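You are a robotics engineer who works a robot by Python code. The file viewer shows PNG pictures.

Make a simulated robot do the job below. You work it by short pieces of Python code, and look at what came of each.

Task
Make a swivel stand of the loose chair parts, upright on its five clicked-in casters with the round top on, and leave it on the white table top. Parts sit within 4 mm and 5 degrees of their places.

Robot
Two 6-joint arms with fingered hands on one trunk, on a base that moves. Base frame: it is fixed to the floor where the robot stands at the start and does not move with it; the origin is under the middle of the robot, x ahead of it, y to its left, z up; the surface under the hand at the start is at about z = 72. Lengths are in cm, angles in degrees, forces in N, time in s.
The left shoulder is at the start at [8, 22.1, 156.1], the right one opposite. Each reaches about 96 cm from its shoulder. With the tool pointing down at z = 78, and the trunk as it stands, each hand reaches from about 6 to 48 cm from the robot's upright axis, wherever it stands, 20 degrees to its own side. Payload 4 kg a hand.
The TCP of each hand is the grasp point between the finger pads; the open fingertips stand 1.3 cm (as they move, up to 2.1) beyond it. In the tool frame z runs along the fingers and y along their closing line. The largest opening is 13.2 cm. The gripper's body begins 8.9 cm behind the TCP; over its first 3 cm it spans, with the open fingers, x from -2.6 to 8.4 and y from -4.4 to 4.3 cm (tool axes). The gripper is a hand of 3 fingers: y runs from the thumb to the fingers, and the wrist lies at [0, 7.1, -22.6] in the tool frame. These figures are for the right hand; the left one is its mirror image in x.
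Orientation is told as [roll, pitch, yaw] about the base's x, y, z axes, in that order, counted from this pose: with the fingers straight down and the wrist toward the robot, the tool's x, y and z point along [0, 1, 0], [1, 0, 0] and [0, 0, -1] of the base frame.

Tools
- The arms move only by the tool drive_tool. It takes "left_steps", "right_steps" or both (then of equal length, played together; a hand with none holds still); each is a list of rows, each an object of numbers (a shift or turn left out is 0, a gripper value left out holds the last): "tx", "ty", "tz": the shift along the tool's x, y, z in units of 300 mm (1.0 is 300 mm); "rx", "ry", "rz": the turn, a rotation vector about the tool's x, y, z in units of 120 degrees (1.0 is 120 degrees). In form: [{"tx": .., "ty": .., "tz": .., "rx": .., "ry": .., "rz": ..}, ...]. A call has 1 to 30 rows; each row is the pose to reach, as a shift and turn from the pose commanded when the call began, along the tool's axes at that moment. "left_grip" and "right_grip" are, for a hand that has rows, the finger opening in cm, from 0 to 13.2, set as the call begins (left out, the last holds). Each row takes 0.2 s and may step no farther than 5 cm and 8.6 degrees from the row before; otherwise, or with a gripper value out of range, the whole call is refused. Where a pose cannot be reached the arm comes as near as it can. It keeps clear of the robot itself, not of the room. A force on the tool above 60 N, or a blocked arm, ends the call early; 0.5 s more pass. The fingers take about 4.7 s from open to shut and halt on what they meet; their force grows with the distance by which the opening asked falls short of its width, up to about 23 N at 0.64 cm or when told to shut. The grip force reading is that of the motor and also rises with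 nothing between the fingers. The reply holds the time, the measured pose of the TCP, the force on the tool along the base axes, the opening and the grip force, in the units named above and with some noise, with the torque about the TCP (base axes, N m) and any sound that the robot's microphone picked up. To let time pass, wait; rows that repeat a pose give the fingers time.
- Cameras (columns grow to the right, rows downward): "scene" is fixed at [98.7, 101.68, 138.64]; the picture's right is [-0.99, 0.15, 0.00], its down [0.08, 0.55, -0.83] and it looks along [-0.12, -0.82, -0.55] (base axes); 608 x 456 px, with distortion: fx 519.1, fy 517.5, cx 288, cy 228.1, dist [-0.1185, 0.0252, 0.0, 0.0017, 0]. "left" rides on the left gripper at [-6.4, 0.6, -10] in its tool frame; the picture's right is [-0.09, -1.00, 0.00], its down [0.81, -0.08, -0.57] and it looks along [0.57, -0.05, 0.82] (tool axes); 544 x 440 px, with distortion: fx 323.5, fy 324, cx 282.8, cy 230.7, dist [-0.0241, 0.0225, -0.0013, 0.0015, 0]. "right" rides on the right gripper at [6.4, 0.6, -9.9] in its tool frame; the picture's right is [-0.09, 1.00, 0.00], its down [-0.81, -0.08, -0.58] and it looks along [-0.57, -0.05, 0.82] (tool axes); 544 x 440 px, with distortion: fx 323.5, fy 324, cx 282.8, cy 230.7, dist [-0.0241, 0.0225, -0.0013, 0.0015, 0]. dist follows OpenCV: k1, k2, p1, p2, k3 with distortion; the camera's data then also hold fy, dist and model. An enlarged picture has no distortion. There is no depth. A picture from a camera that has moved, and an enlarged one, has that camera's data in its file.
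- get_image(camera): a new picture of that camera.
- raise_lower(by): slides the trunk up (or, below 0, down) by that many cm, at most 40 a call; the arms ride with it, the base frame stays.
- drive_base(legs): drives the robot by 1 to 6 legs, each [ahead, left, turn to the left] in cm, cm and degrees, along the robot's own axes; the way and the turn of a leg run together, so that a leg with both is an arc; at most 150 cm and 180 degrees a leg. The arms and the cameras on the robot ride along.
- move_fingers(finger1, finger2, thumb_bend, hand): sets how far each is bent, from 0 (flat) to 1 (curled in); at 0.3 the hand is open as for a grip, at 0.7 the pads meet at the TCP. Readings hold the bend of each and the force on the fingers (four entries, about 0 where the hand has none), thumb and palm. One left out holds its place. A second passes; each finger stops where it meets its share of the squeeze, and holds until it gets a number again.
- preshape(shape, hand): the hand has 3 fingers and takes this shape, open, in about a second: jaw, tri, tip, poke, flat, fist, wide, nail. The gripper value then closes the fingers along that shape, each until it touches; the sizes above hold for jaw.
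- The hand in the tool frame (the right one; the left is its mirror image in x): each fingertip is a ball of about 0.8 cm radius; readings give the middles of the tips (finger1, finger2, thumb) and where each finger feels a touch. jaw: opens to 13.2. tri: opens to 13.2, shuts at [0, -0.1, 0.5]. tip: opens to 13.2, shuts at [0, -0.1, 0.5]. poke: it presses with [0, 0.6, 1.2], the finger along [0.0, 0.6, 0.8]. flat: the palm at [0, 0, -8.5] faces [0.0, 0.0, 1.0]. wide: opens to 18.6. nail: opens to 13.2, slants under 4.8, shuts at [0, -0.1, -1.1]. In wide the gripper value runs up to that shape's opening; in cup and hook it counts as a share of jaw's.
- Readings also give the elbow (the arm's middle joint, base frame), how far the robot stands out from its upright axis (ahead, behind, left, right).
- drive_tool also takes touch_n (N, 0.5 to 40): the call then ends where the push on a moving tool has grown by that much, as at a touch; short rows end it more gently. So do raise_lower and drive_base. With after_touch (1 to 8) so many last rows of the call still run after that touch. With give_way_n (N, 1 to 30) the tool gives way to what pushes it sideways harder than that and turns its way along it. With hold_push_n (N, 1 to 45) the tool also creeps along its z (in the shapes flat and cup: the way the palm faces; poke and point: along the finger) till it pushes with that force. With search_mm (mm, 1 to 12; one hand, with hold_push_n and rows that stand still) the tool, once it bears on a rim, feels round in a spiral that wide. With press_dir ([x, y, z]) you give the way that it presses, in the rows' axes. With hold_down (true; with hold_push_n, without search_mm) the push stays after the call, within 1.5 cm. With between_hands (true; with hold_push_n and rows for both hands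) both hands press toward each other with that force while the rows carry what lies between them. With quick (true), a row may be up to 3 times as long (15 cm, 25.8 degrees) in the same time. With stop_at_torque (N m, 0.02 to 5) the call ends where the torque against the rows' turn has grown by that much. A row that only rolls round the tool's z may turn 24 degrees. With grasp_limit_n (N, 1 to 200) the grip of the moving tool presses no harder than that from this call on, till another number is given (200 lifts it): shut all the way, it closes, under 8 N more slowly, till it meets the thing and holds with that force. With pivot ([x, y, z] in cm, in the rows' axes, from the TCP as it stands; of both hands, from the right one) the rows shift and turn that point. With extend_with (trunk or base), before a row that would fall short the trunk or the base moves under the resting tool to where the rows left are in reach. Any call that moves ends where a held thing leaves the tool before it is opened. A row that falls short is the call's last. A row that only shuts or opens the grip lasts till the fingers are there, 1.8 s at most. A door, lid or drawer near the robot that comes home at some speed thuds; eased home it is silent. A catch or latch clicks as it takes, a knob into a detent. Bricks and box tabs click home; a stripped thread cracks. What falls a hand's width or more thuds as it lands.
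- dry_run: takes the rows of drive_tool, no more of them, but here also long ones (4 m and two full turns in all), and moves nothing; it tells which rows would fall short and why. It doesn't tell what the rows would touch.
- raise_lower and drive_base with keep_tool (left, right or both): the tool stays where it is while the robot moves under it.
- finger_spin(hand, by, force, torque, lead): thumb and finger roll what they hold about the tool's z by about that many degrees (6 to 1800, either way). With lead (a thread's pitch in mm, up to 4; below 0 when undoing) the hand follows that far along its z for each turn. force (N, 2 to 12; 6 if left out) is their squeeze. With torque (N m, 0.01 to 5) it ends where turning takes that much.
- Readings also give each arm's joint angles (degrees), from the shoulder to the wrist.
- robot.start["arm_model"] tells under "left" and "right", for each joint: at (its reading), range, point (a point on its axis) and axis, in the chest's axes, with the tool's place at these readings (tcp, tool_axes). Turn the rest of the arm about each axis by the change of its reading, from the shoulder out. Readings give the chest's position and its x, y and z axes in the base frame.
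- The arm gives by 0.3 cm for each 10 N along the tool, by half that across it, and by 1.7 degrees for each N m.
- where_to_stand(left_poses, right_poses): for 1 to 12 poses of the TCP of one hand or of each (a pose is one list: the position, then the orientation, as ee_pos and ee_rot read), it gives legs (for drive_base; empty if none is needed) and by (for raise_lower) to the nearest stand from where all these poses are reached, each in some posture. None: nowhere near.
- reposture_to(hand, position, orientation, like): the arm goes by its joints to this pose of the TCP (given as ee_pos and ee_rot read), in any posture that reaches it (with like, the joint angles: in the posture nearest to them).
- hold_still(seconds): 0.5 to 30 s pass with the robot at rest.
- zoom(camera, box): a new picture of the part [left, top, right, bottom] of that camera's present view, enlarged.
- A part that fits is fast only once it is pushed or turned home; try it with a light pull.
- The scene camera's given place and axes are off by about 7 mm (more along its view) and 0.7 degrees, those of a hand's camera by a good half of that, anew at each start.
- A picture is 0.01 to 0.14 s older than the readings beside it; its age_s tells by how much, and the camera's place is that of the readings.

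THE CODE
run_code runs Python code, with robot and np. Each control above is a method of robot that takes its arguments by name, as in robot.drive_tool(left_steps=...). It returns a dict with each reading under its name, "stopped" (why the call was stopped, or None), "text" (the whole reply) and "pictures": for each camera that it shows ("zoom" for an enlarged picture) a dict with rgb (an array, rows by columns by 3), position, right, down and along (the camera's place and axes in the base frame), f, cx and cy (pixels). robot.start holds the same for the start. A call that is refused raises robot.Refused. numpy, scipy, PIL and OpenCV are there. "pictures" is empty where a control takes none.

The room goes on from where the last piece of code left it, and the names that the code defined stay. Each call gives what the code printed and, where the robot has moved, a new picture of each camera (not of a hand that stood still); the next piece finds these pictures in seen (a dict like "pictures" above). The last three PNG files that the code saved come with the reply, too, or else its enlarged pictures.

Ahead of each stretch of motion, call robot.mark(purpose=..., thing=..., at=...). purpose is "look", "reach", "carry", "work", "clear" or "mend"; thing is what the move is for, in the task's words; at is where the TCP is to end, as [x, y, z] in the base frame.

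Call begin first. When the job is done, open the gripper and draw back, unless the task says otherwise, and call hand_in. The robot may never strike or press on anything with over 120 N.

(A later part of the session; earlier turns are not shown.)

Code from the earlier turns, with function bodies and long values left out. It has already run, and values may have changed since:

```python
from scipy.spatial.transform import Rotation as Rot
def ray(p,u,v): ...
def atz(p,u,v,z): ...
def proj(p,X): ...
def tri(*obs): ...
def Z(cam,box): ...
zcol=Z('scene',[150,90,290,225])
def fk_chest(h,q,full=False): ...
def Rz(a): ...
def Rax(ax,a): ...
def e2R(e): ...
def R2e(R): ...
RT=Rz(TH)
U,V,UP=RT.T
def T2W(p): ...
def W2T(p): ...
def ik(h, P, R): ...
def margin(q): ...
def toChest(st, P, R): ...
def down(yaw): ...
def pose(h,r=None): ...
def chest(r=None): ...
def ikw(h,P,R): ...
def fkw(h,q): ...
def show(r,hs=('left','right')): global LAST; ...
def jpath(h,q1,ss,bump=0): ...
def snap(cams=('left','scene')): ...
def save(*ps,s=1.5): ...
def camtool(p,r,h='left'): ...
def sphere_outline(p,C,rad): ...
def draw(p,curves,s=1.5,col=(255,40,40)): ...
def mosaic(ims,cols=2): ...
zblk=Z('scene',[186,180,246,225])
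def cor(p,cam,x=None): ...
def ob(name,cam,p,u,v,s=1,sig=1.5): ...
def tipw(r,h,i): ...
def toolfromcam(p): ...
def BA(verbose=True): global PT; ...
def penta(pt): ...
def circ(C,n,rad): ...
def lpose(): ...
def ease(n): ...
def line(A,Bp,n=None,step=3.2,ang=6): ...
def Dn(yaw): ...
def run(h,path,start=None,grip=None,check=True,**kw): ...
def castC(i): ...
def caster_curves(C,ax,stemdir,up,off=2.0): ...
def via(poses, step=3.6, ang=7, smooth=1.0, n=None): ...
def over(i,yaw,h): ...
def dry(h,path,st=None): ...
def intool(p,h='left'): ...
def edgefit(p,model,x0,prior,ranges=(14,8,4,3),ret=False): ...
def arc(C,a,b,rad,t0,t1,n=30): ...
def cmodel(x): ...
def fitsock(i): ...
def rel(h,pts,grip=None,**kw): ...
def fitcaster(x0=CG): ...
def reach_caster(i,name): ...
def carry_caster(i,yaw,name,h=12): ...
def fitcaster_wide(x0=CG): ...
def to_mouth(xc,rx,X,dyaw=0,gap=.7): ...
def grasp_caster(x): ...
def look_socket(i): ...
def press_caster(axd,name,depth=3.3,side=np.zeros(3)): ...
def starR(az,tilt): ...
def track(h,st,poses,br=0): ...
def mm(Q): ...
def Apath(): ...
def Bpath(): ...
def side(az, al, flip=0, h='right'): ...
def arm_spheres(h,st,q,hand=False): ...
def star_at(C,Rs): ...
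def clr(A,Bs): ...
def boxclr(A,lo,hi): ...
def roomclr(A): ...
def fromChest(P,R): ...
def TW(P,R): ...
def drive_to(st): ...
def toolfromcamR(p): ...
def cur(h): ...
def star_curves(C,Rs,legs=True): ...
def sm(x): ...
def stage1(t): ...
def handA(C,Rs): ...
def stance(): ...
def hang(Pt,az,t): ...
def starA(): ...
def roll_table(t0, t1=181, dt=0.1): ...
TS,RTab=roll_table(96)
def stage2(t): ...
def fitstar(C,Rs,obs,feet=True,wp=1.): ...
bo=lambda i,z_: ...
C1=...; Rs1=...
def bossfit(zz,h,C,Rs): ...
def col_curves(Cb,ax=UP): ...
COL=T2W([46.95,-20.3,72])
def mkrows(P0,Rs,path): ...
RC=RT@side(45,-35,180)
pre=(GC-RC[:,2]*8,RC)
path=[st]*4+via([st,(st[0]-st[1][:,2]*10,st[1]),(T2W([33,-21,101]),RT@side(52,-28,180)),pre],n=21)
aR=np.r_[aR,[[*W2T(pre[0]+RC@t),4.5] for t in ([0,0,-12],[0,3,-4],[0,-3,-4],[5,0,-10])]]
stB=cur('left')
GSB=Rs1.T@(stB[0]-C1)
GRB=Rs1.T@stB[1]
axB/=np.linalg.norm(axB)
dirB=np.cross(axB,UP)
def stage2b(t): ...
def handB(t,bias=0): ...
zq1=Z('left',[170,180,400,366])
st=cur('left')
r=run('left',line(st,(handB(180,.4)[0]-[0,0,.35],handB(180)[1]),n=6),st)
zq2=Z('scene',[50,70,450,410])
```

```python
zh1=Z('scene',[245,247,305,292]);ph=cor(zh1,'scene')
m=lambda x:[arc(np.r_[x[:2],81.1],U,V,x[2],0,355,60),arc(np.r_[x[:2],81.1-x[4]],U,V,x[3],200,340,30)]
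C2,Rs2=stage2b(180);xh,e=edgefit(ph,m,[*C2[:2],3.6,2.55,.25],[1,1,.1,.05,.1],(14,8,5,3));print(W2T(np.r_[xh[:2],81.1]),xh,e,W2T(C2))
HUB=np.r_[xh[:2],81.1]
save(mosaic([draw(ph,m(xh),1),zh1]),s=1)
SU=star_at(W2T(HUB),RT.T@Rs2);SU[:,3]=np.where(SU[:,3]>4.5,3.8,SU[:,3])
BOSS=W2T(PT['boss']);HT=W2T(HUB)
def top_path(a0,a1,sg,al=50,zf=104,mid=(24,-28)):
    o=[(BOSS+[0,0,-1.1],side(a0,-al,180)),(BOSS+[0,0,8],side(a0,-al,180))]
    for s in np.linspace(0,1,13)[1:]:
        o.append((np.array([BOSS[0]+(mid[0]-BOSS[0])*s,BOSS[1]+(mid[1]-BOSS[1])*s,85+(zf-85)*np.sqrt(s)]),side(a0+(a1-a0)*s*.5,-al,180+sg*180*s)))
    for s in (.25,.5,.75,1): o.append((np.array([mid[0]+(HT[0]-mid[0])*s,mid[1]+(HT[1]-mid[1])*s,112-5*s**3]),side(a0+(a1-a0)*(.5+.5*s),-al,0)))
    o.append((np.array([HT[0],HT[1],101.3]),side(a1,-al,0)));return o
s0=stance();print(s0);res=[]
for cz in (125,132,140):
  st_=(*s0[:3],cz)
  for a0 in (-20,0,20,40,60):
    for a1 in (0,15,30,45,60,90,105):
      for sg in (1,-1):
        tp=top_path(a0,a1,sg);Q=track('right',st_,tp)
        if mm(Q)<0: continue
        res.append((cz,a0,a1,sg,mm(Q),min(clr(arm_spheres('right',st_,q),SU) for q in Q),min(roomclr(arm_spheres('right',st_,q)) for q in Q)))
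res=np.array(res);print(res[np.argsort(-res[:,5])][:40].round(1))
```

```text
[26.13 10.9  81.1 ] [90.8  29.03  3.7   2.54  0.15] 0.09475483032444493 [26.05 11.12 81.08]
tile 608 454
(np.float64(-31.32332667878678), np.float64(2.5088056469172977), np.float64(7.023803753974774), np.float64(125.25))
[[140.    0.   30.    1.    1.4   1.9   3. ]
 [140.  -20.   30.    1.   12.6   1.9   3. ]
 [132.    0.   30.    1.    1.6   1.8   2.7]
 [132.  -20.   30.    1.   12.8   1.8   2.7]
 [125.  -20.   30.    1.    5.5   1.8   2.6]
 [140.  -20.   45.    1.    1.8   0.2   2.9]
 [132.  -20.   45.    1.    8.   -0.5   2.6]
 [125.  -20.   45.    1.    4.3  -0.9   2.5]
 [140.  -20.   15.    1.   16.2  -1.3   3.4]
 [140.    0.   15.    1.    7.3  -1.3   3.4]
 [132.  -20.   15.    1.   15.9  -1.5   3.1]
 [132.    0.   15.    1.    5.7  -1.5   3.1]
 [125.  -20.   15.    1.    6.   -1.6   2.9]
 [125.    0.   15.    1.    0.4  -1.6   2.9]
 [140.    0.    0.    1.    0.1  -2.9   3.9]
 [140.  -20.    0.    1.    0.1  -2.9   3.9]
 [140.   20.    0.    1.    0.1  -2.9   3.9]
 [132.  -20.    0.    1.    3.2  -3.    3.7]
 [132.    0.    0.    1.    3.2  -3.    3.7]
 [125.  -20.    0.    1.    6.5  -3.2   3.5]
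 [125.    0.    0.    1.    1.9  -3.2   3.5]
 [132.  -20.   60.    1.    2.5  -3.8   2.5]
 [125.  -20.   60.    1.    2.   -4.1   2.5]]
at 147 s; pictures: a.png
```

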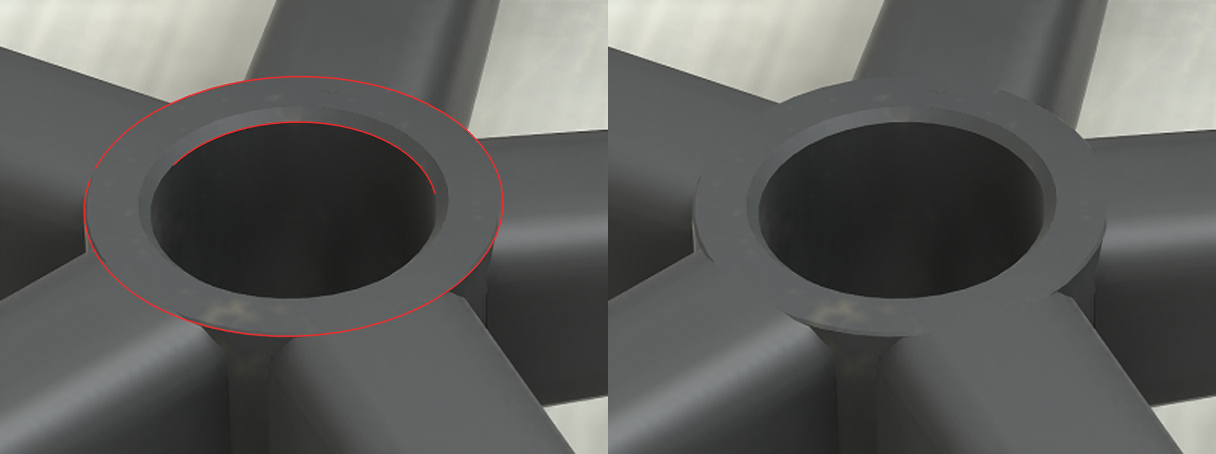

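```python
def cyl_edges(p,A,Bp,rad,n=25):
    ax=(Bp-A)/np.linalg.norm(Bp-A);d=p['position']-A;d-=ax*(d@ax);L=np.linalg.norm(d);d/=L;s_=np.cross(ax,d);c_=rad/L;k_=np.sqrt(1-c_*c_)
    return [np.linspace(A,Bp,n)+rad*(c_*d+sg*k_*s_) for sg in (-1,1)],d,s_
def colmodel(p,x,h0=18,h1=27):
    ax=np.array([x[3]*np.pi/180,x[4]*np.pi/180,1]);ax/=np.linalg.norm(ax);Cb=x[:3]-ax*23
    e,d,s_=cyl_edges(p,Cb+ax*h0,Cb+ax*h1,1.4)
    return e+[arc(Cb+ax*16.5,s_,-d,2.48,-10,35,10),arc(Cb+ax*16.5,s_,-d,2.48,145,190,10),arc(Cb+ax*27.7,s_,d,1.4,40,140,12)]
zq=cor(Z('right',[130,0,430,243]),'right');xk,e=edgefit(zq,lambda x:colmodel(zq,x),[*COL[:2],95,0,0],[.5,.5,.3,.5,.5],(14,8,5,3));print(W2T(xk[:3]),xk[3:],e,W2T(COL))
save(draw(zq,colmodel(zq,xk),1.5),s=1)
stl=cur('left');tl=fkw('left',[22,6,0,112,-15,-62,-146]);print(W2T(tl[0]))
pl=[stl]*4+via([stl,(stl[0]+[0,0,7],stl[1]),tl],n=17)
Q=track('left',stance(),[(W2T(P),RT.T@R) for P,R in pl])
for (P,R),q in list(zip(pl,Q))[::2]: a_=arm_spheres('left',stance(),q);print(W2T(P).round(),q.round(),round(clr(a_,SU),1),round(roomclr(a_),1),round(clr(a_,aR),1))
print(dry('left',pl,stl))
```

```text
[ 46.85 -20.39  95.07] [1.9  0.74] 0.226927964500809 [ 46.95 -20.3   72.  ]
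[19.96 52.32 82.29]
[26. -8. 80.] [ -43.   31.    0.   78.  -22.  -75. -146.] 9.3 15.2 11.1
[26. -8. 80.] [ -43.   31.    0.   78.  -22.  -75. -146.] 9.3 15.2 11.1
[26. -8. 82.] [ -43.   32.    0.   80.  -22.  -78. -147.] 10.3 15.8 11.2
[26. -6. 87.] [ -41.   32.    0.   87.  -22.  -84. -149.] 11.8 15.8 13.3
[25.  2. 86.] [ -36.   24.    0.   99.  -24.  -86. -148.] 11.4 14.0 19.9
[24. 12. 85.] [ -28.   16.    0.  110.  -25.  -84. -148.] 13.6 12.3 25.1
[23. 21. 85.] [ -17.    9.    0.  116.  -24.  -80. -147.] 15.6 8.8 31.5
[22. 31. 84.] [  -5.    5.    0.  119.  -22.  -75. -147.] 14.6 6.9 33.9
[21. 40. 83.] [   7.    3.    0.  118.  -19.  -69. -147.] 15.0 6.0 34.1
[20. 47. 83.] [  16.    4.    0.  115.  -17.  -65. -147.] 16.1 5.4 34.4
[20. 52. 82.] [  22.    6.    0.  112.  -15.  -62. -146.] 17.0 4.8 34.6
every row is in reach
at 147 s; pictures: scene, a.png
```

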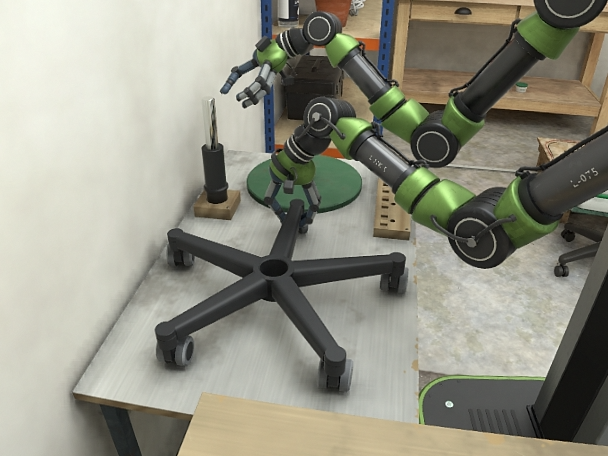

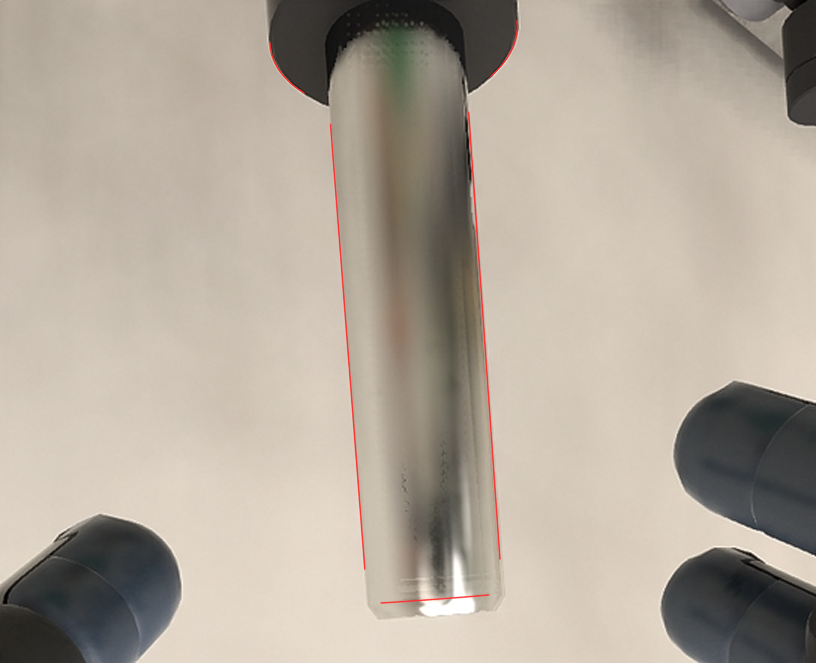

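```python
tl=fkw('left',[17,5,0,130,-15,-82,-146]);print(W2T(tl[0]))
pl=[stl]*4+via([stl,(stl[0]+[0,0,9],stl[1]),tl],n=17)
Q=track('left',stance(),[(W2T(P),RT.T@R) for P,R in pl])
print([(W2T(P).round(),round(clr(arm_spheres('left',stance(),q),SU),1),round(roomclr(arm_spheres('left',stance(),q)),1)) for (P,R),q in list(zip(pl,Q))[4::3]])
COL=T2W([46.92,-20.33,72]);GC=COL+[0,0,23]-RC[:,2]*.42
st=cur('right');pr=[st]*13+line(st,(GC,RC),n=8)
rl=mkrows(*stl,pl);rr=mkrows(*st,pr);t_=robot.dry_run(left_steps=rl,right_steps=rr)['text'];print(t_)
assert 'every row' in t_ and tl[0][2]>90
robot.mark(purpose='reach',thing='column',at=GC.tolist())
r=show(robot.drive_tool(left_steps=rl,right_steps=rr,left_grip=6.5))
zq=cor(Z('right',[100,40,480,420]),'right');zq2=cor(Z('scene',[170,75,270,150]),'scene')
save(draw(zq,cyl_edges(zq,COL+[0,0,19],COL+[0,0,27.7],1.4)[0]+[circ(COL+[0,0,27.7],UP,1.4)],1.5),zq2,s=1)
```

```text
[16.1  45.42 90.33]
[(array([26., -8., 82.]), np.float64(10.2), np.float64(15.8)), (array([26., -5., 89.]), np.float64(12.2), np.float64(15.8)), (array([23.,  8., 89.]), np.float64(13.4), np.float64(13.7)), (array([21., 21., 90.]), np.float64(18.4), np.float64(9.1)), (array([18., 34., 90.]), np.float64(19.3), np.float64(6.5)), (array([17., 43., 90.]), np.float64(20.3), np.float64(5.5))]
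every row is in reach
left fingertips at the last pose, as now bent (base frame): [[90.6, 64.7, 88.7], [92.0, 62.9, 89.4], [94.2, 66.3, 90.1]]
right fingertips at the last pose, as now bent (base frame): [[98.1, -3.9, 93.9], [99.3, -3.3, 95.9], [102.2, -10.9, 95.0]]
t 153.7 stopped None base [33.15, 40.24, -12.2] chest [33.71, 39.9, 125.12]
left [92.71, 65.23, 90.0] [17.6, 12.4, -140.3] T [16.15 45.75 90.  ] F [0.4, -0.8, 0.6] M [0.02, 0.02, -0.02] w 6.42 gf 0.0 ff [0.0, 0.0, 0.1, 0.1, 0.0, 0.0] q [17.7, 4.5, 0.0, 130.6, -14.4, -81.7, -146.5]
right [99.98, -7.31, 95.22] [-55.0, 0.1, 116.0] T [ 46.64 -20.47  95.22] F [-0.1, -0.3, -0.1] M [0.0, -0.02, 0.01] w 6.43 gf 0.0 ff [0.0, 0.0, 0.0, 0.0, 0.0, 0.0] q [18.6, 25.5, 0.0, 97.3, 11.3, -59.5, -124.8]
   left joints allow a turn about the tool's z of : [20.0, -50.0]
   right joints allow a turn about the tool's z of : [90.0, -30.0]
at 154 s; pictures: scene, right, left, a.png, b.png
```

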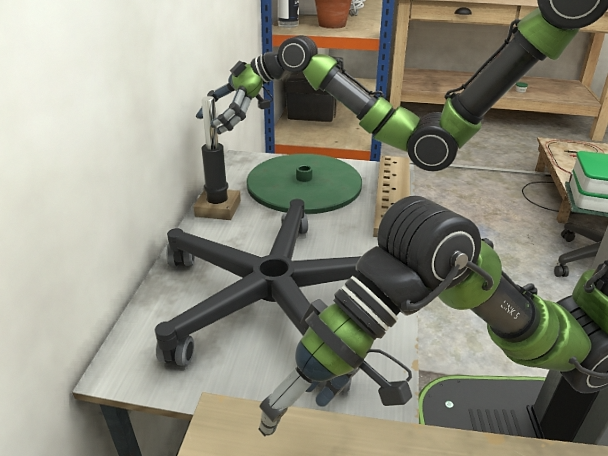

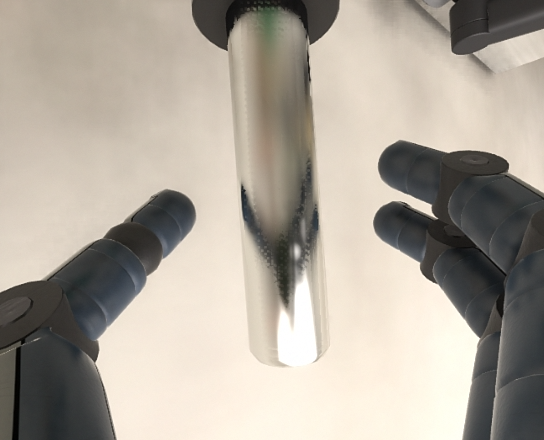

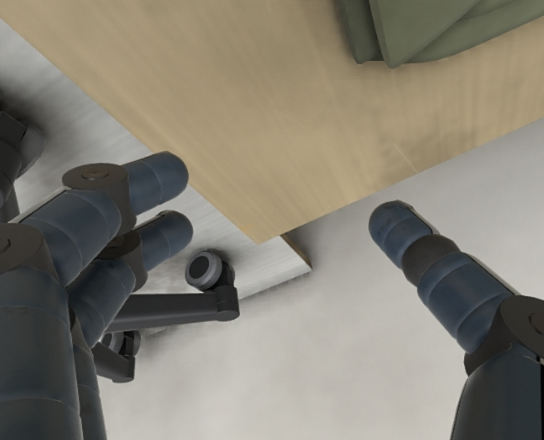

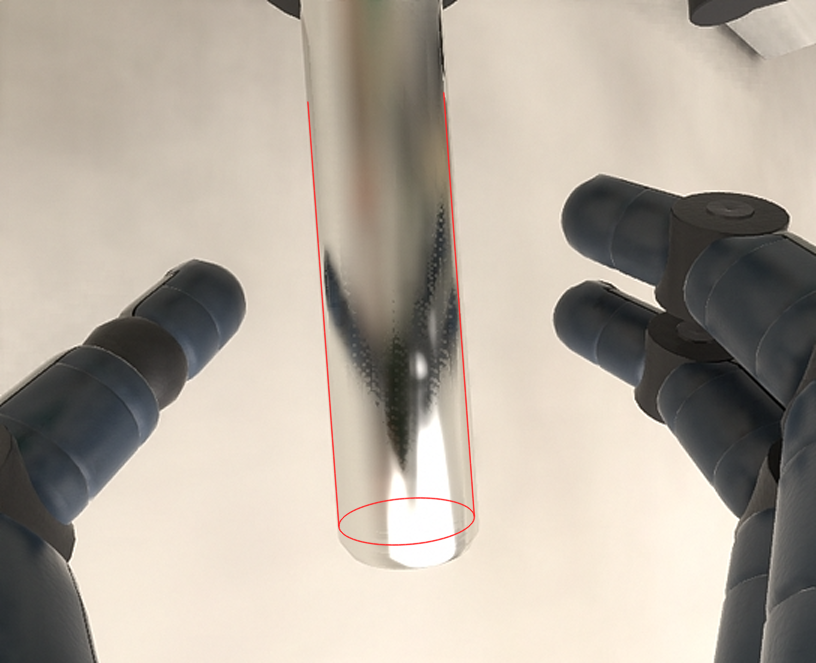

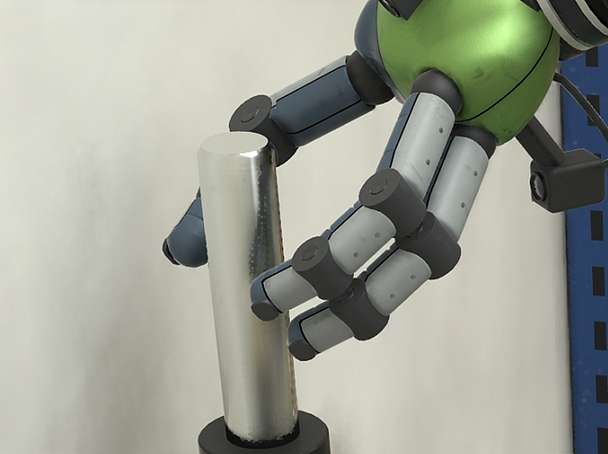

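```python
r=rel('right',[(0,0,0)],grip=0);print(r['right_fingertips'])
assert 2<r['right_gripper_width']<3
stC=cur('right');CB=stC[1].T@(COL-stC[0]);CAX=stC[1].T@UP
zc0=Z('right',[100,0,480,420])
Rn=Rz(20)@RC;Pn=HUB+[0,0,2.0]-Rn@CB
robot.mark(purpose='carry',thing='column',at=(Pn-[0,0,8]).tolist())
r=run('right',line(stC,(stC[0]+[0,0,5],stC[1]),n=4),stC);print(r['right_fingertips'])
zc1_=Z('right',[100,0,480,420]);zq2=cor(Z('scene',[130,60,310,225]),'scene')
def col_curves(Cb,ax=UP): return [circ(Cb+ax*h_,ax,rad) for h_,rad in [(0.2,2.5),(6.0,2.9),(16.5,2.5),(27.9,1.4)]]
P,R=cur('right')
save(mosaic([zc0,zc1_]),draw(zq2,col_curves(P+R@CB,R@CAX),1.5),s=1)
```

```text
t 156.5 stopped None base [33.15, 40.24, -12.2] chest [33.72, 39.9, 125.12]
right [100.0, -7.31, 95.18] [-55.0, 0.0, 116.0] T [ 46.65 -20.47  95.18] F [-0.2, -0.4, -0.9] M [0.01, 0.04, 0.02] w 2.42 gf 18.0 ff [7.7, 6.4, 0.0, 0.0, 14.4, 0.0] q [18.6, 25.5, 0.0, 97.2, 11.3, -59.6, -124.9]
   left_mean force : [-0.07, -0.04, 0.01]
   right_mean force : [0.17, -0.06, 0.11]
   right_touch : [[1.24, 1.34, 0.48], [-1.02, 0.93, 0.28], [0.1, -1.55, 0.06]]
   right joints allow a turn about the tool's z of : [90.0, -30.0]
[[1.19, 1.87, 0.39], [-1.2, 1.43, 0.48], [0.0, -2.03, 0.36]]
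t 158.5 stopped None base [33.15, 40.24, -12.2] chest [33.87, 39.77, 125.15]
right [100.16, -7.3, 100.25] [-55.0, 0.0, 116.0] T [ 46.8  -20.4  100.25] F [-0.3, 0.0, -8.1] M [0.07, -0.01, -0.02] w 2.37 gf 23.3 ff [10.3, 8.6, 0.0, 0.0, 18.0, 0.1] q [18.6, 29.4, 0.0, 100.6, 10.6, -66.7, -123.3]
   right_touch : [[1.22, 1.34, 0.46], [-0.96, 0.93, 0.23], [0.1, -1.36, 0.16]]
   right joints allow a turn about the tool's z of : [80.0, -30.0]
[[1.18, 1.81, 0.46], [-1.2, 1.43, 0.48], [0.0, -2.03, 0.36]]
tile 544 442
at 159 s; pictures: scene, right, a.png, b.png
```

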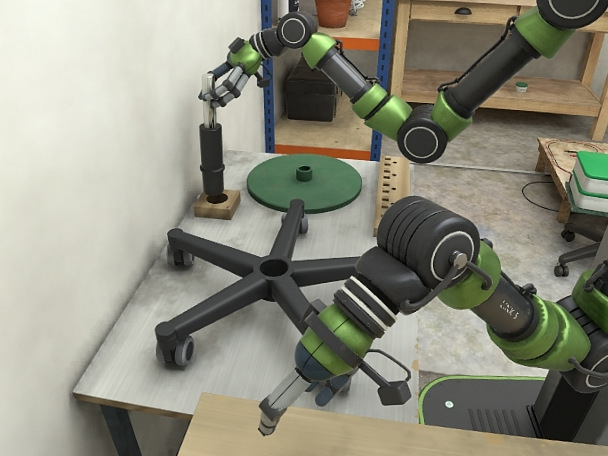

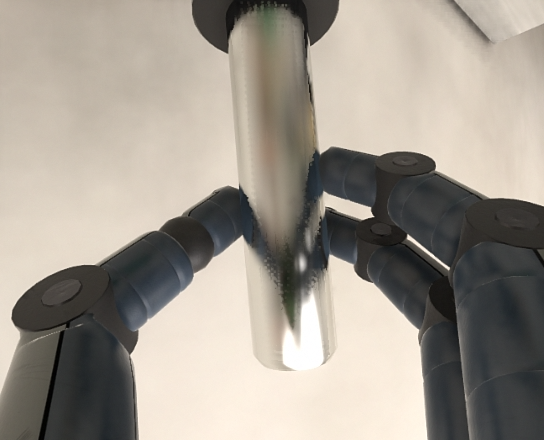

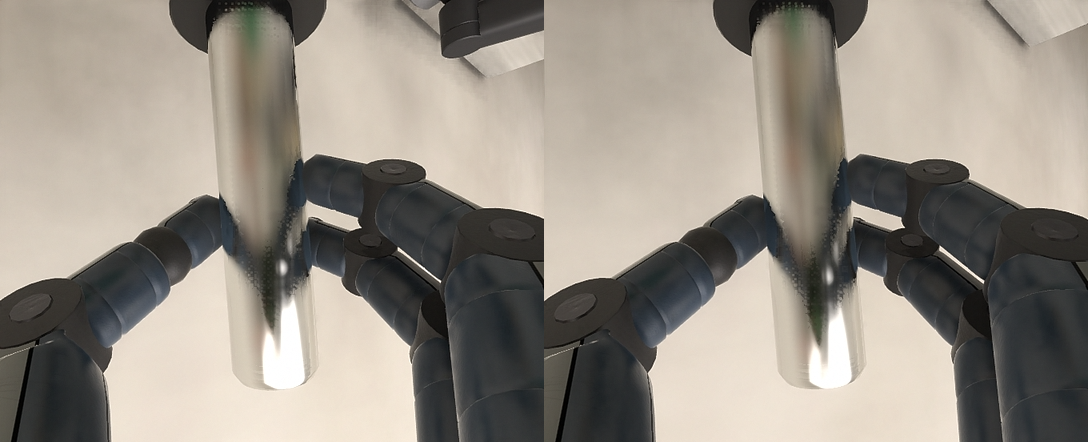

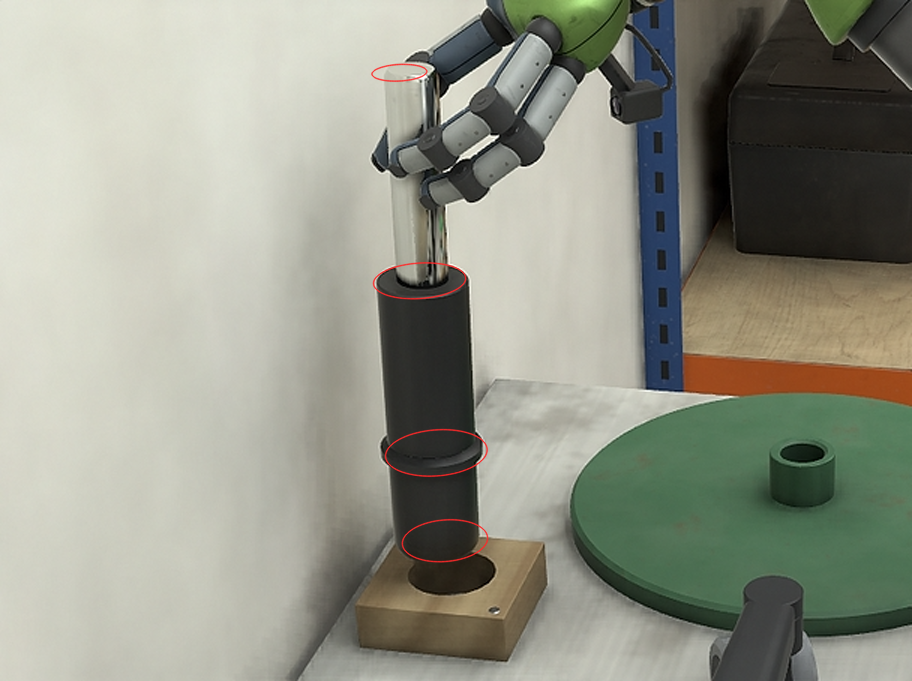

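```python
st=cur('right')
r=run('right',via([st,(T2W([42,-14,106.5]),Rz(5)@RC),(Pn,Rn)],n=14),st);print(r['right_fingertips'])
zc2=cor(Z('right',[100,0,480,420]),'right');zq2=cor(Z('scene',[140,85,400,285]),'scene');zq3=cor(Z('scene',[232,222,316,285]),'scene')
P,R=cur('right')
save(mosaic([draw(zc2,col_curves(P+R@CB,R@CAX)[2:],1),draw(zq3,col_curves(P+R@CB,R@CAX)[:2],1)]),draw(zq2,col_curves(P+R@CB,R@CAX),1.5),s=1)
```

```text
t 161.9 stopped None base [33.15, 40.24, -12.2] chest [33.76, 40.07, 125.1]
right [90.6, 29.06, 106.13] [-54.8, -0.1, 136.0] T [ 25.93  10.86 106.13] F [0.2, -0.1, -8.9] M [-0.02, 0.01, 0.01] w 2.35 gf 23.0 ff [10.5, 8.3, 0.0, 0.0, 17.7, 0.0] q [-18.4, 19.7, 0.0, 131.7, -5.6, -87.6, -111.3]
   right_touch : [[1.11, 1.29, 0.46], [-0.99, 0.95, 0.24], [0.1, -1.36, 0.26]]
   right joints allow a turn about the tool's z of : [30.0, -50.0]
[[1.18, 1.81, 0.46], [-1.22, 1.21, 0.52], [0.0, -2.03, 0.36]]
tile 608 454
at 162 s; pictures: scene, right, a.png, b.png
```

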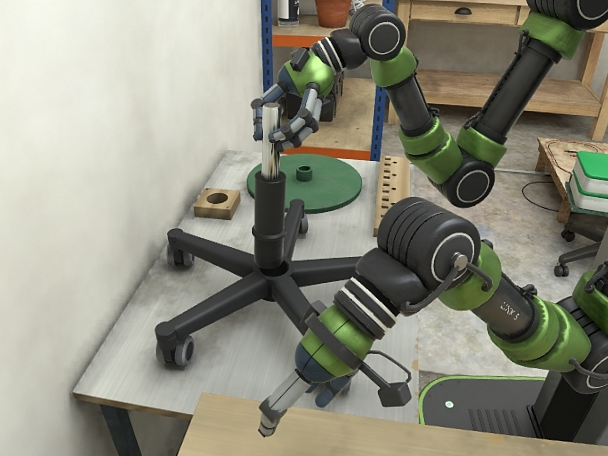

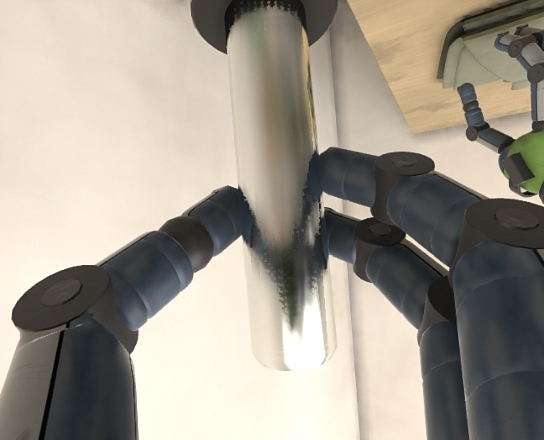

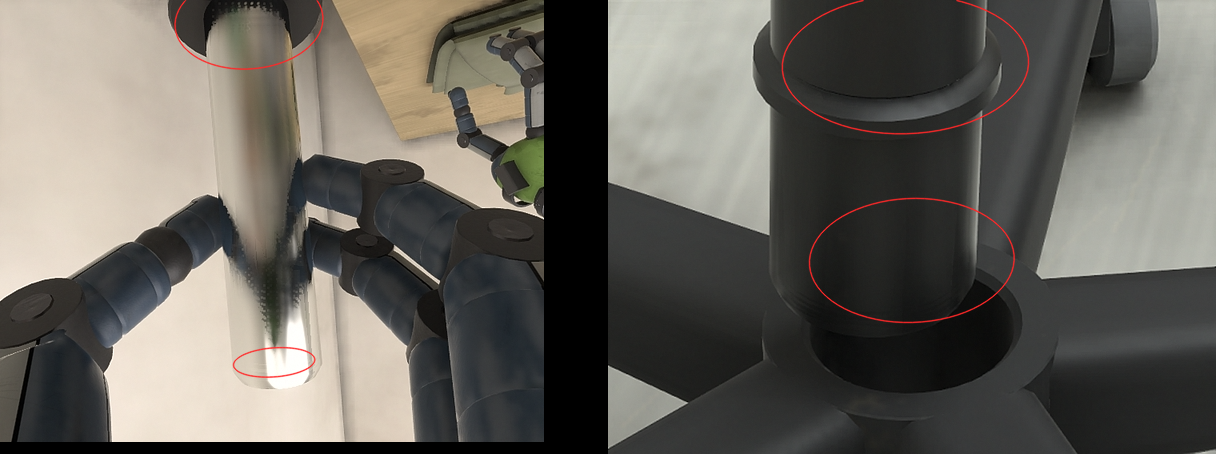

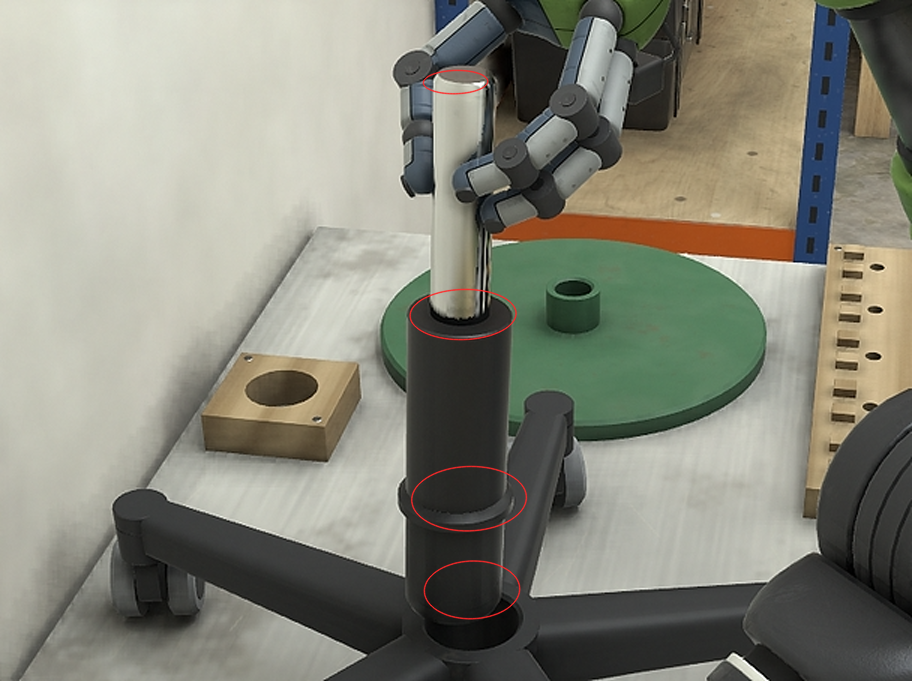

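```python
P,R=cur('right');Bw=P+R@CB+RT@[.87,.22,.3];aw=RT@np.array([np.radians(-2.35),np.radians(-1.36),1]);aw=aw/np.linalg.norm(aw)+R@CAX-UP
CB2=R.T@(Bw-P);CAX2=R.T@aw;print(W2T(Bw),W2T(HUB))
Rn=Rot.from_rotvec(np.cross(aw,UP)).as_matrix()@R;Pn=HUB+[0,0,.6]-Rn@CB2
r=run('right',line((P,R),(Pn,Rn),n=3),(P,R));print(W2T(Pn),R2e(Rn))
zc2=cor(Z('right',[100,0,480,420]),'right');zq2=cor(Z('scene',[140,85,400,285]),'scene');zq3=cor(Z('scene',[232,222,316,285]),'scene')
save(mosaic([draw(zc2,col_curves(HUB+[0,0,.6])[2:],1),draw(zq3,col_curves(HUB+[0,0,.6])[:2],1)]),draw(zq2,col_curves(HUB+[0,0,.6]),1.5),s=1)
```

```text
[26.95 11.15 83.26] [26.13 10.9  81.1 ]
t 163.7 stopped None base [33.15, 40.24, -12.2] chest [33.77, 40.07, 125.1]
right [90.85, 29.07, 104.62] [-52.5, -1.4, 135.8] T [ 26.16  10.95 104.62] F [-0.5, -0.3, -7.5] M [0.0, 0.06, -0.02] w 2.22 gf 23.0 ff [11.2, 7.1, 0.1, 0.0, 16.4, 0.1] q [-18.8, 19.6, 0.0, 130.1, -6.2, -88.5, -111.6]
   right_touch : [[1.12, 1.15, 0.31], [-0.93, 0.85, 0.0], [0.08, -1.34, 0.16]]
   right joints allow a turn about the tool's z of : [30.0, -50.0]
[ 25.96  11.01 104.55] [-52.75  -1.56 135.86]
tile 608 454
at 164 s; pictures: scene, right, a.png, b.png
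```

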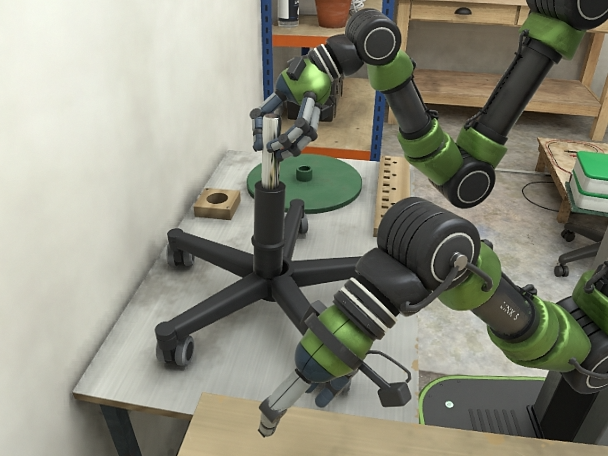

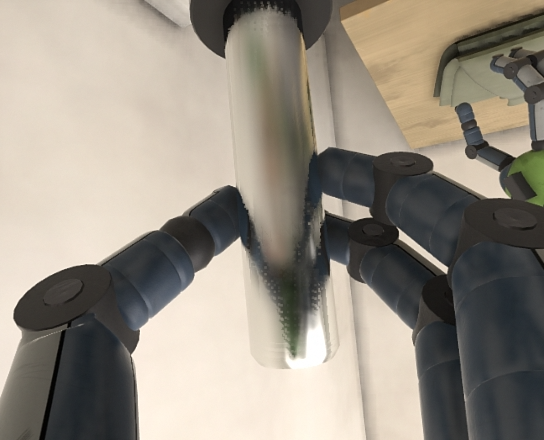

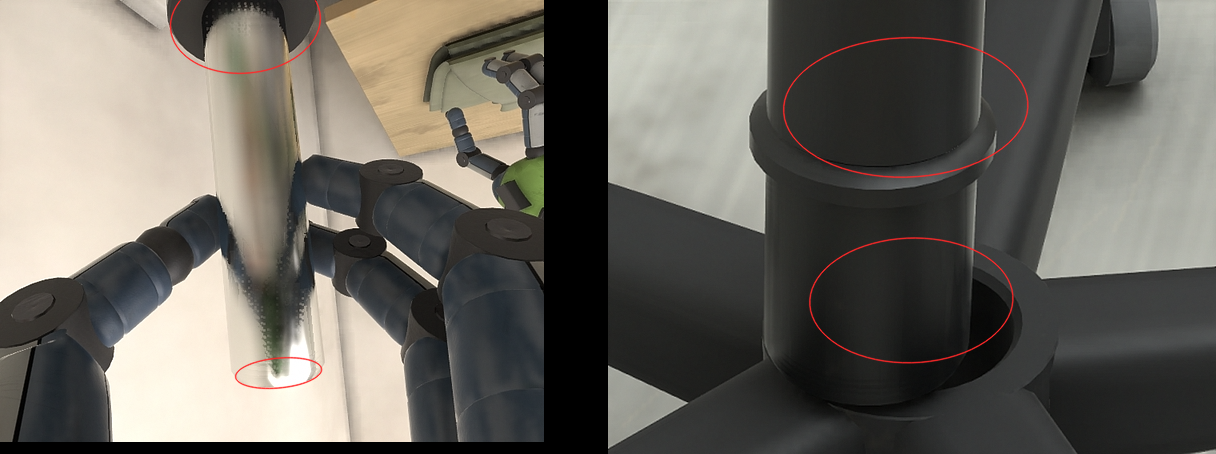

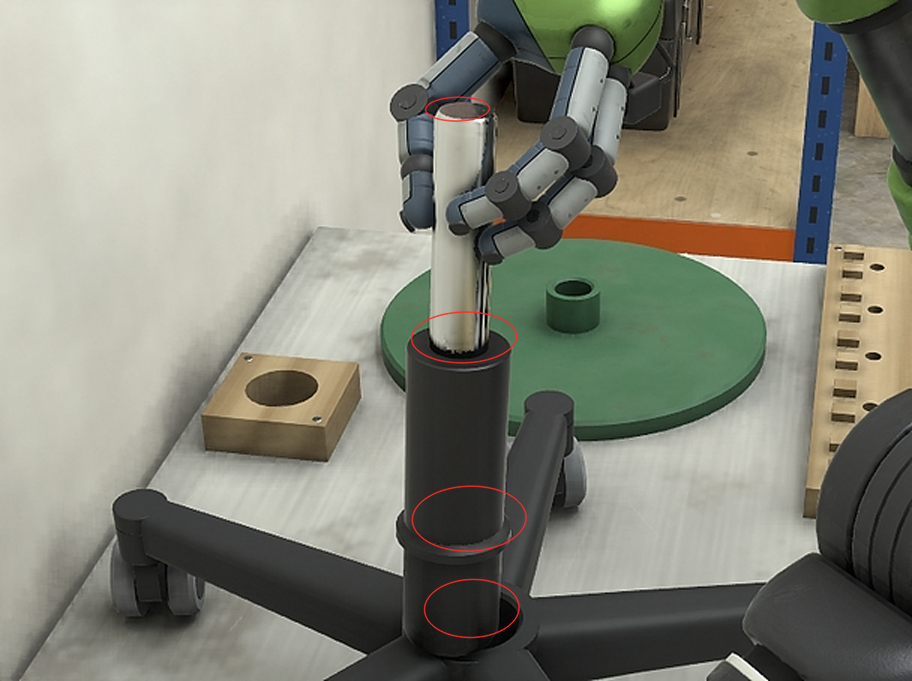

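```python
def gam(p,g=.45):
    q=dict(p);a=p['rgb']/255.;q['rgb']=np.clip((np.clip(a-.05,0,1)*2.2)**.8*255,0,255).astype(np.uint8);return q
zq4=cor(Z('scene',[226,105,322,205]),'scene')
def colm(p,Cb,ax,dims):
    e,d,s_=cyl_edges(p,Cb+ax*1.5,Cb+ax*5,2.5,12);e2,_,_=cyl_edges(p,Cb+ax*8.5,Cb+ax*15.5,2.5,12)
    return e+e2+[arc(Cb+ax*dims[0],s_,d,2.9,0,180,24),arc(Cb+ax*dims[1],s_,d,2.52,20,160,24),arc(Cb+ax*dims[2],s_,d,2.45,-30,210,30),arc(Cb+ax*dims[3],s_,d,1.25,0,350,24),arc(Cb,s_,d,2.2,20,160,20)]
dims=[6.0,6.7,16.5,28.0]
pb=cor(zblk,'scene');pc=cor(zcol,'scene')
Cb=HUB+RT@[.75,1.6,.55];ax=HUB+RT@[-.25,0,28.5]-Cb;ax/=np.linalg.norm(ax)
save(mosaic([draw(gam(pb),colm(pb,COL,UP,dims),1),draw(gam(pc),colm(pc,COL,UP,dims),2)[:454,250:858],draw(gam(zq3),colm(zq3,Cb,ax,dims),1),draw(zq4,colm(zq4,Cb,ax,dims),1)]),s=1.3)
```

```text
tile 608 454
at 164 s; pictures: a.png
```

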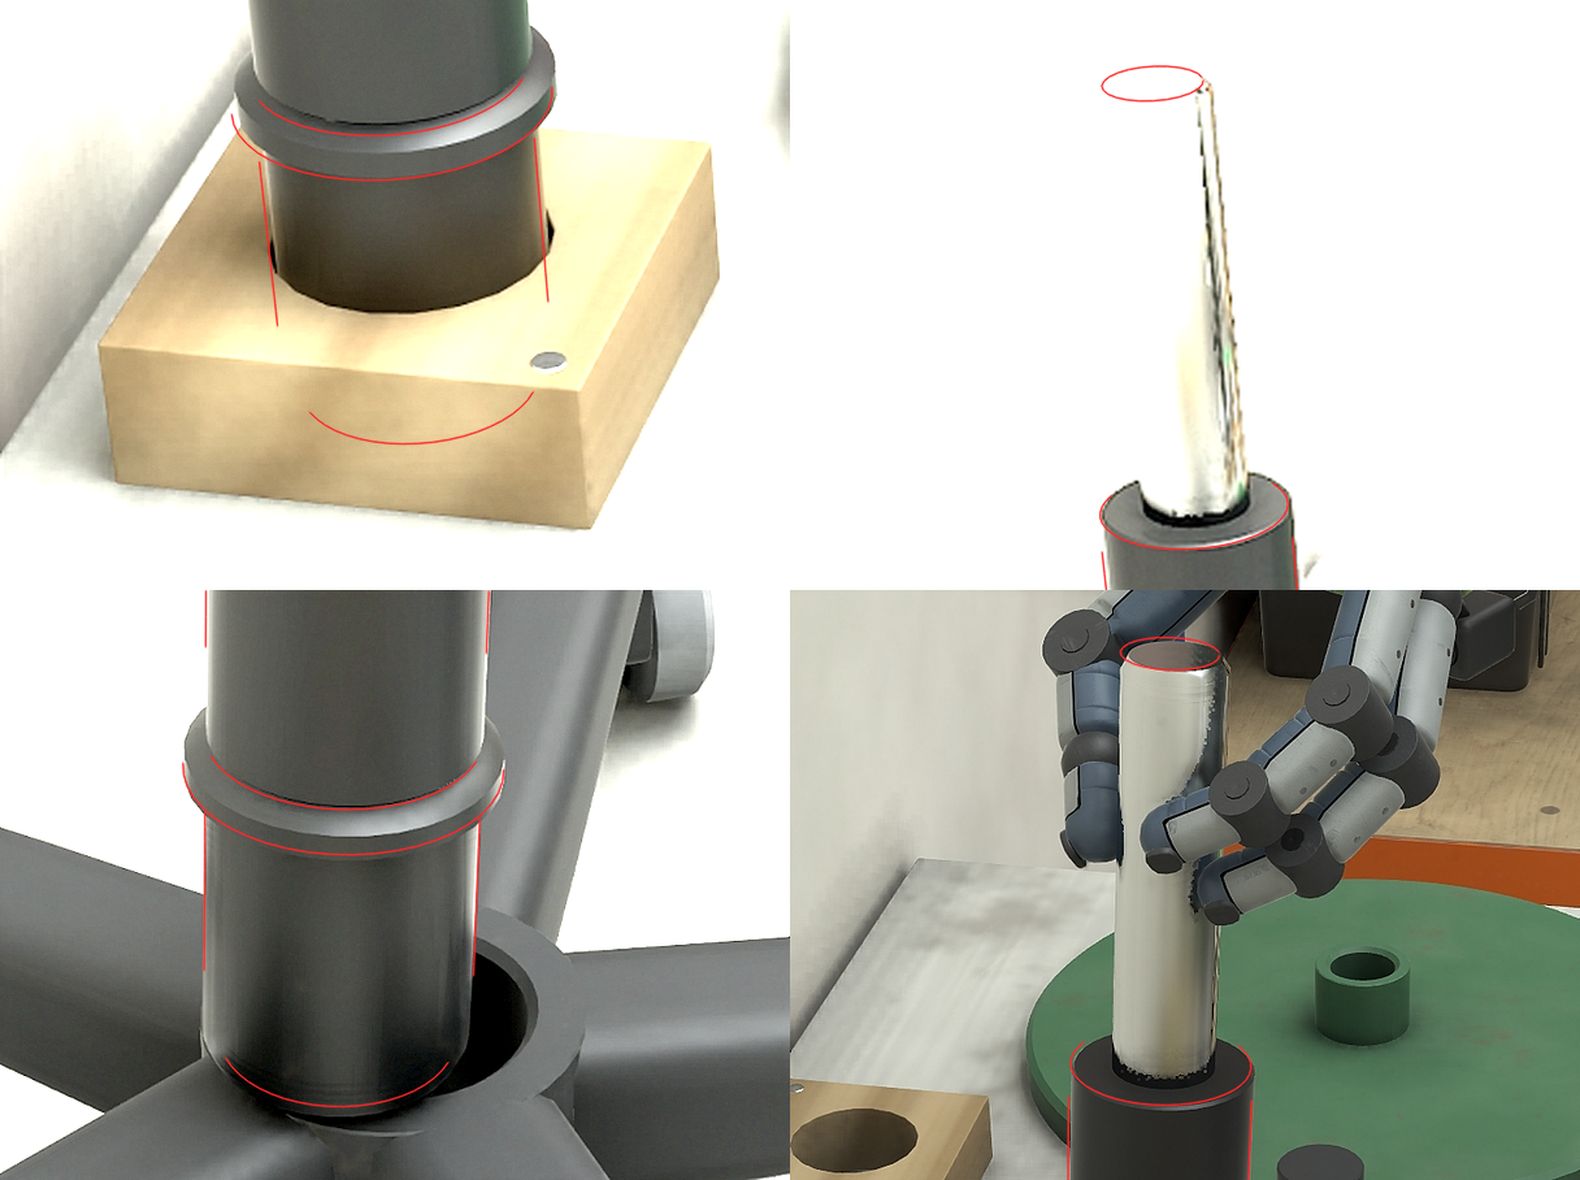

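```python
st=cur('right')
pts=[(-.25,-.5,.05),(-.55,-1.15,.1),(-.8,-1.65,.05),(-.85,-1.75,-.2),(-.85,-1.75,-.7),(-.8,-1.65,-1.2),(-.55,-1.3,-1.6),(-.25,-.9,-2.0),(0,-.55,-2.5),(.15,-.3,-3.1),(.15,-.3,-3.8)]
r=run('right',[(st[0]+RT@p,st[1]) for p in pts],st,touch_n=7);print(r['right_fingertips'])
zq3=cor(Z('scene',[232,232,316,295]),'scene');zq2=cor(Z('scene',[140,95,400,295]),'scene')
Cb=HUB+[0,0,.5+r['right_ee_pos'][2]-st[0][2]]
save(mosaic([draw(gam(zq3),colm(zq3,Cb,UP,dims),1),draw(zq2,colm(zq2,Cb,UP,dims),1)]),s=1.3)
```

```text
t 166.9 stopped None base [33.15, 40.24, -12.2] chest [33.75, 40.06, 125.1]
right [90.9, 28.85, 100.81] [-52.4, -1.4, 135.8] T [ 26.28  10.76 100.81] F [-1.8, -0.8, -8.6] M [0.0, 0.17, 0.01] w 2.22 gf 22.8 ff [13.8, 7.4, 0.0, 0.0, 17.6, 0.0] q [-18.3, 14.7, 0.0, 128.5, -5.8, -82.1, -111.2]
   right_touch : [[1.13, 1.2, 0.45], [-0.89, 0.88, -0.01], [0.05, -1.45, 0.15]]
   right joints allow a turn about the tool's z of : [40.0, -50.0]
[[1.27, 1.74, 0.4], [-1.25, 1.03, 0.39], [0.0, -2.03, 0.36]]
tile 608 454
at 167 s; pictures: scene, right, a.png
```

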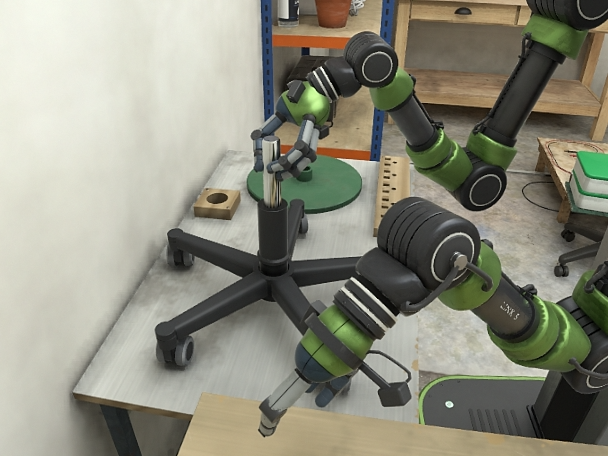

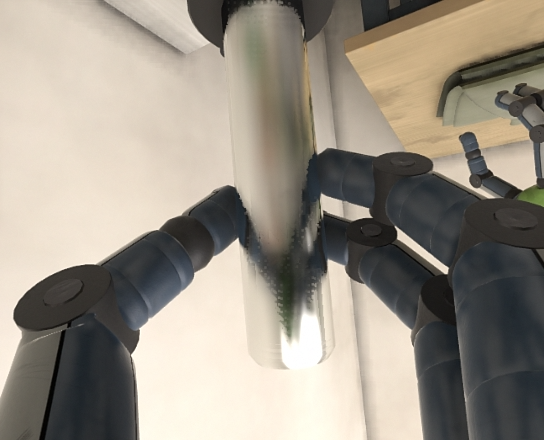

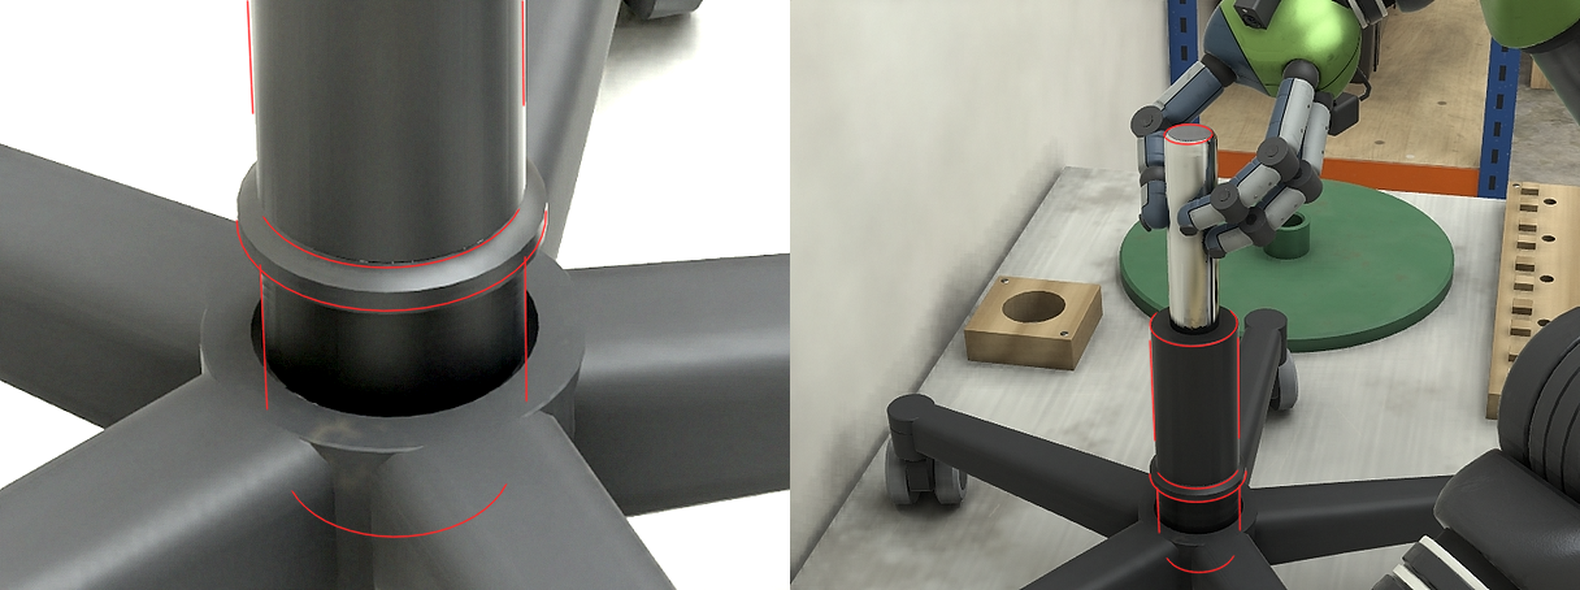

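```python
st=cur('right')
robot.mark(purpose='work',thing='column',at=(st[0]-[0,0,2.7]).tolist())
r=run('right',[(st[0]+[-.08,-.03,-.4*i],st[1]) for i in range(1,10)],st,touch_n=20);print(r['right_fingertips'])
zq3=cor(Z('scene',[232,232,316,295]),'scene');zq2=cor(Z('scene',[140,115,400,315]),'scene')
Cb=HUB+[0,0,-6]
save(mosaic([draw(gam(zq3),colm(zq3,Cb,UP,dims),1),draw(zq2,colm(zq2,Cb,UP,dims),1)]),s=1.3)
```

```text
t 169.4 stopped stopped in row 9 (right hand): the force on the tool changed by as much as was asked; the commanded pose now lies on the row's line, as far along as the tool got base [33.15, 40.24, -12.2] chest [33.73, 39.89, 125.11]
right [90.7, 28.84, 98.33] [-52.8, -1.1, 135.8] T [26.09 10.69 98.33] F [-0.1, 1.4, -0.8] M [0.0, 0.12, -0.01] w 2.33 gf 22.5 ff [14.7, 7.8, 0.0, 0.0, 18.4, 0.1] q [-18.2, 11.4, 0.0, 127.2, -5.9, -77.1, -110.7]
   right_touch : [[1.14, 1.2, 0.31], [-0.89, 0.71, 0.02], [0.12, -1.38, 0.18]]
   right joints allow a turn about the tool's z of : [50.0, -50.0]
   stopped in row 9 (right hand) : the force on the tool changed by as much as was asked; the commanded pose now lies on the row's line, as far along as the tool got
[[1.27, 1.69, 0.34], [-1.25, 1.03, 0.39], [0.0, -2.03, 0.36]]
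tile 608 454
at 169 s; pictures: scene, right, a.png
```

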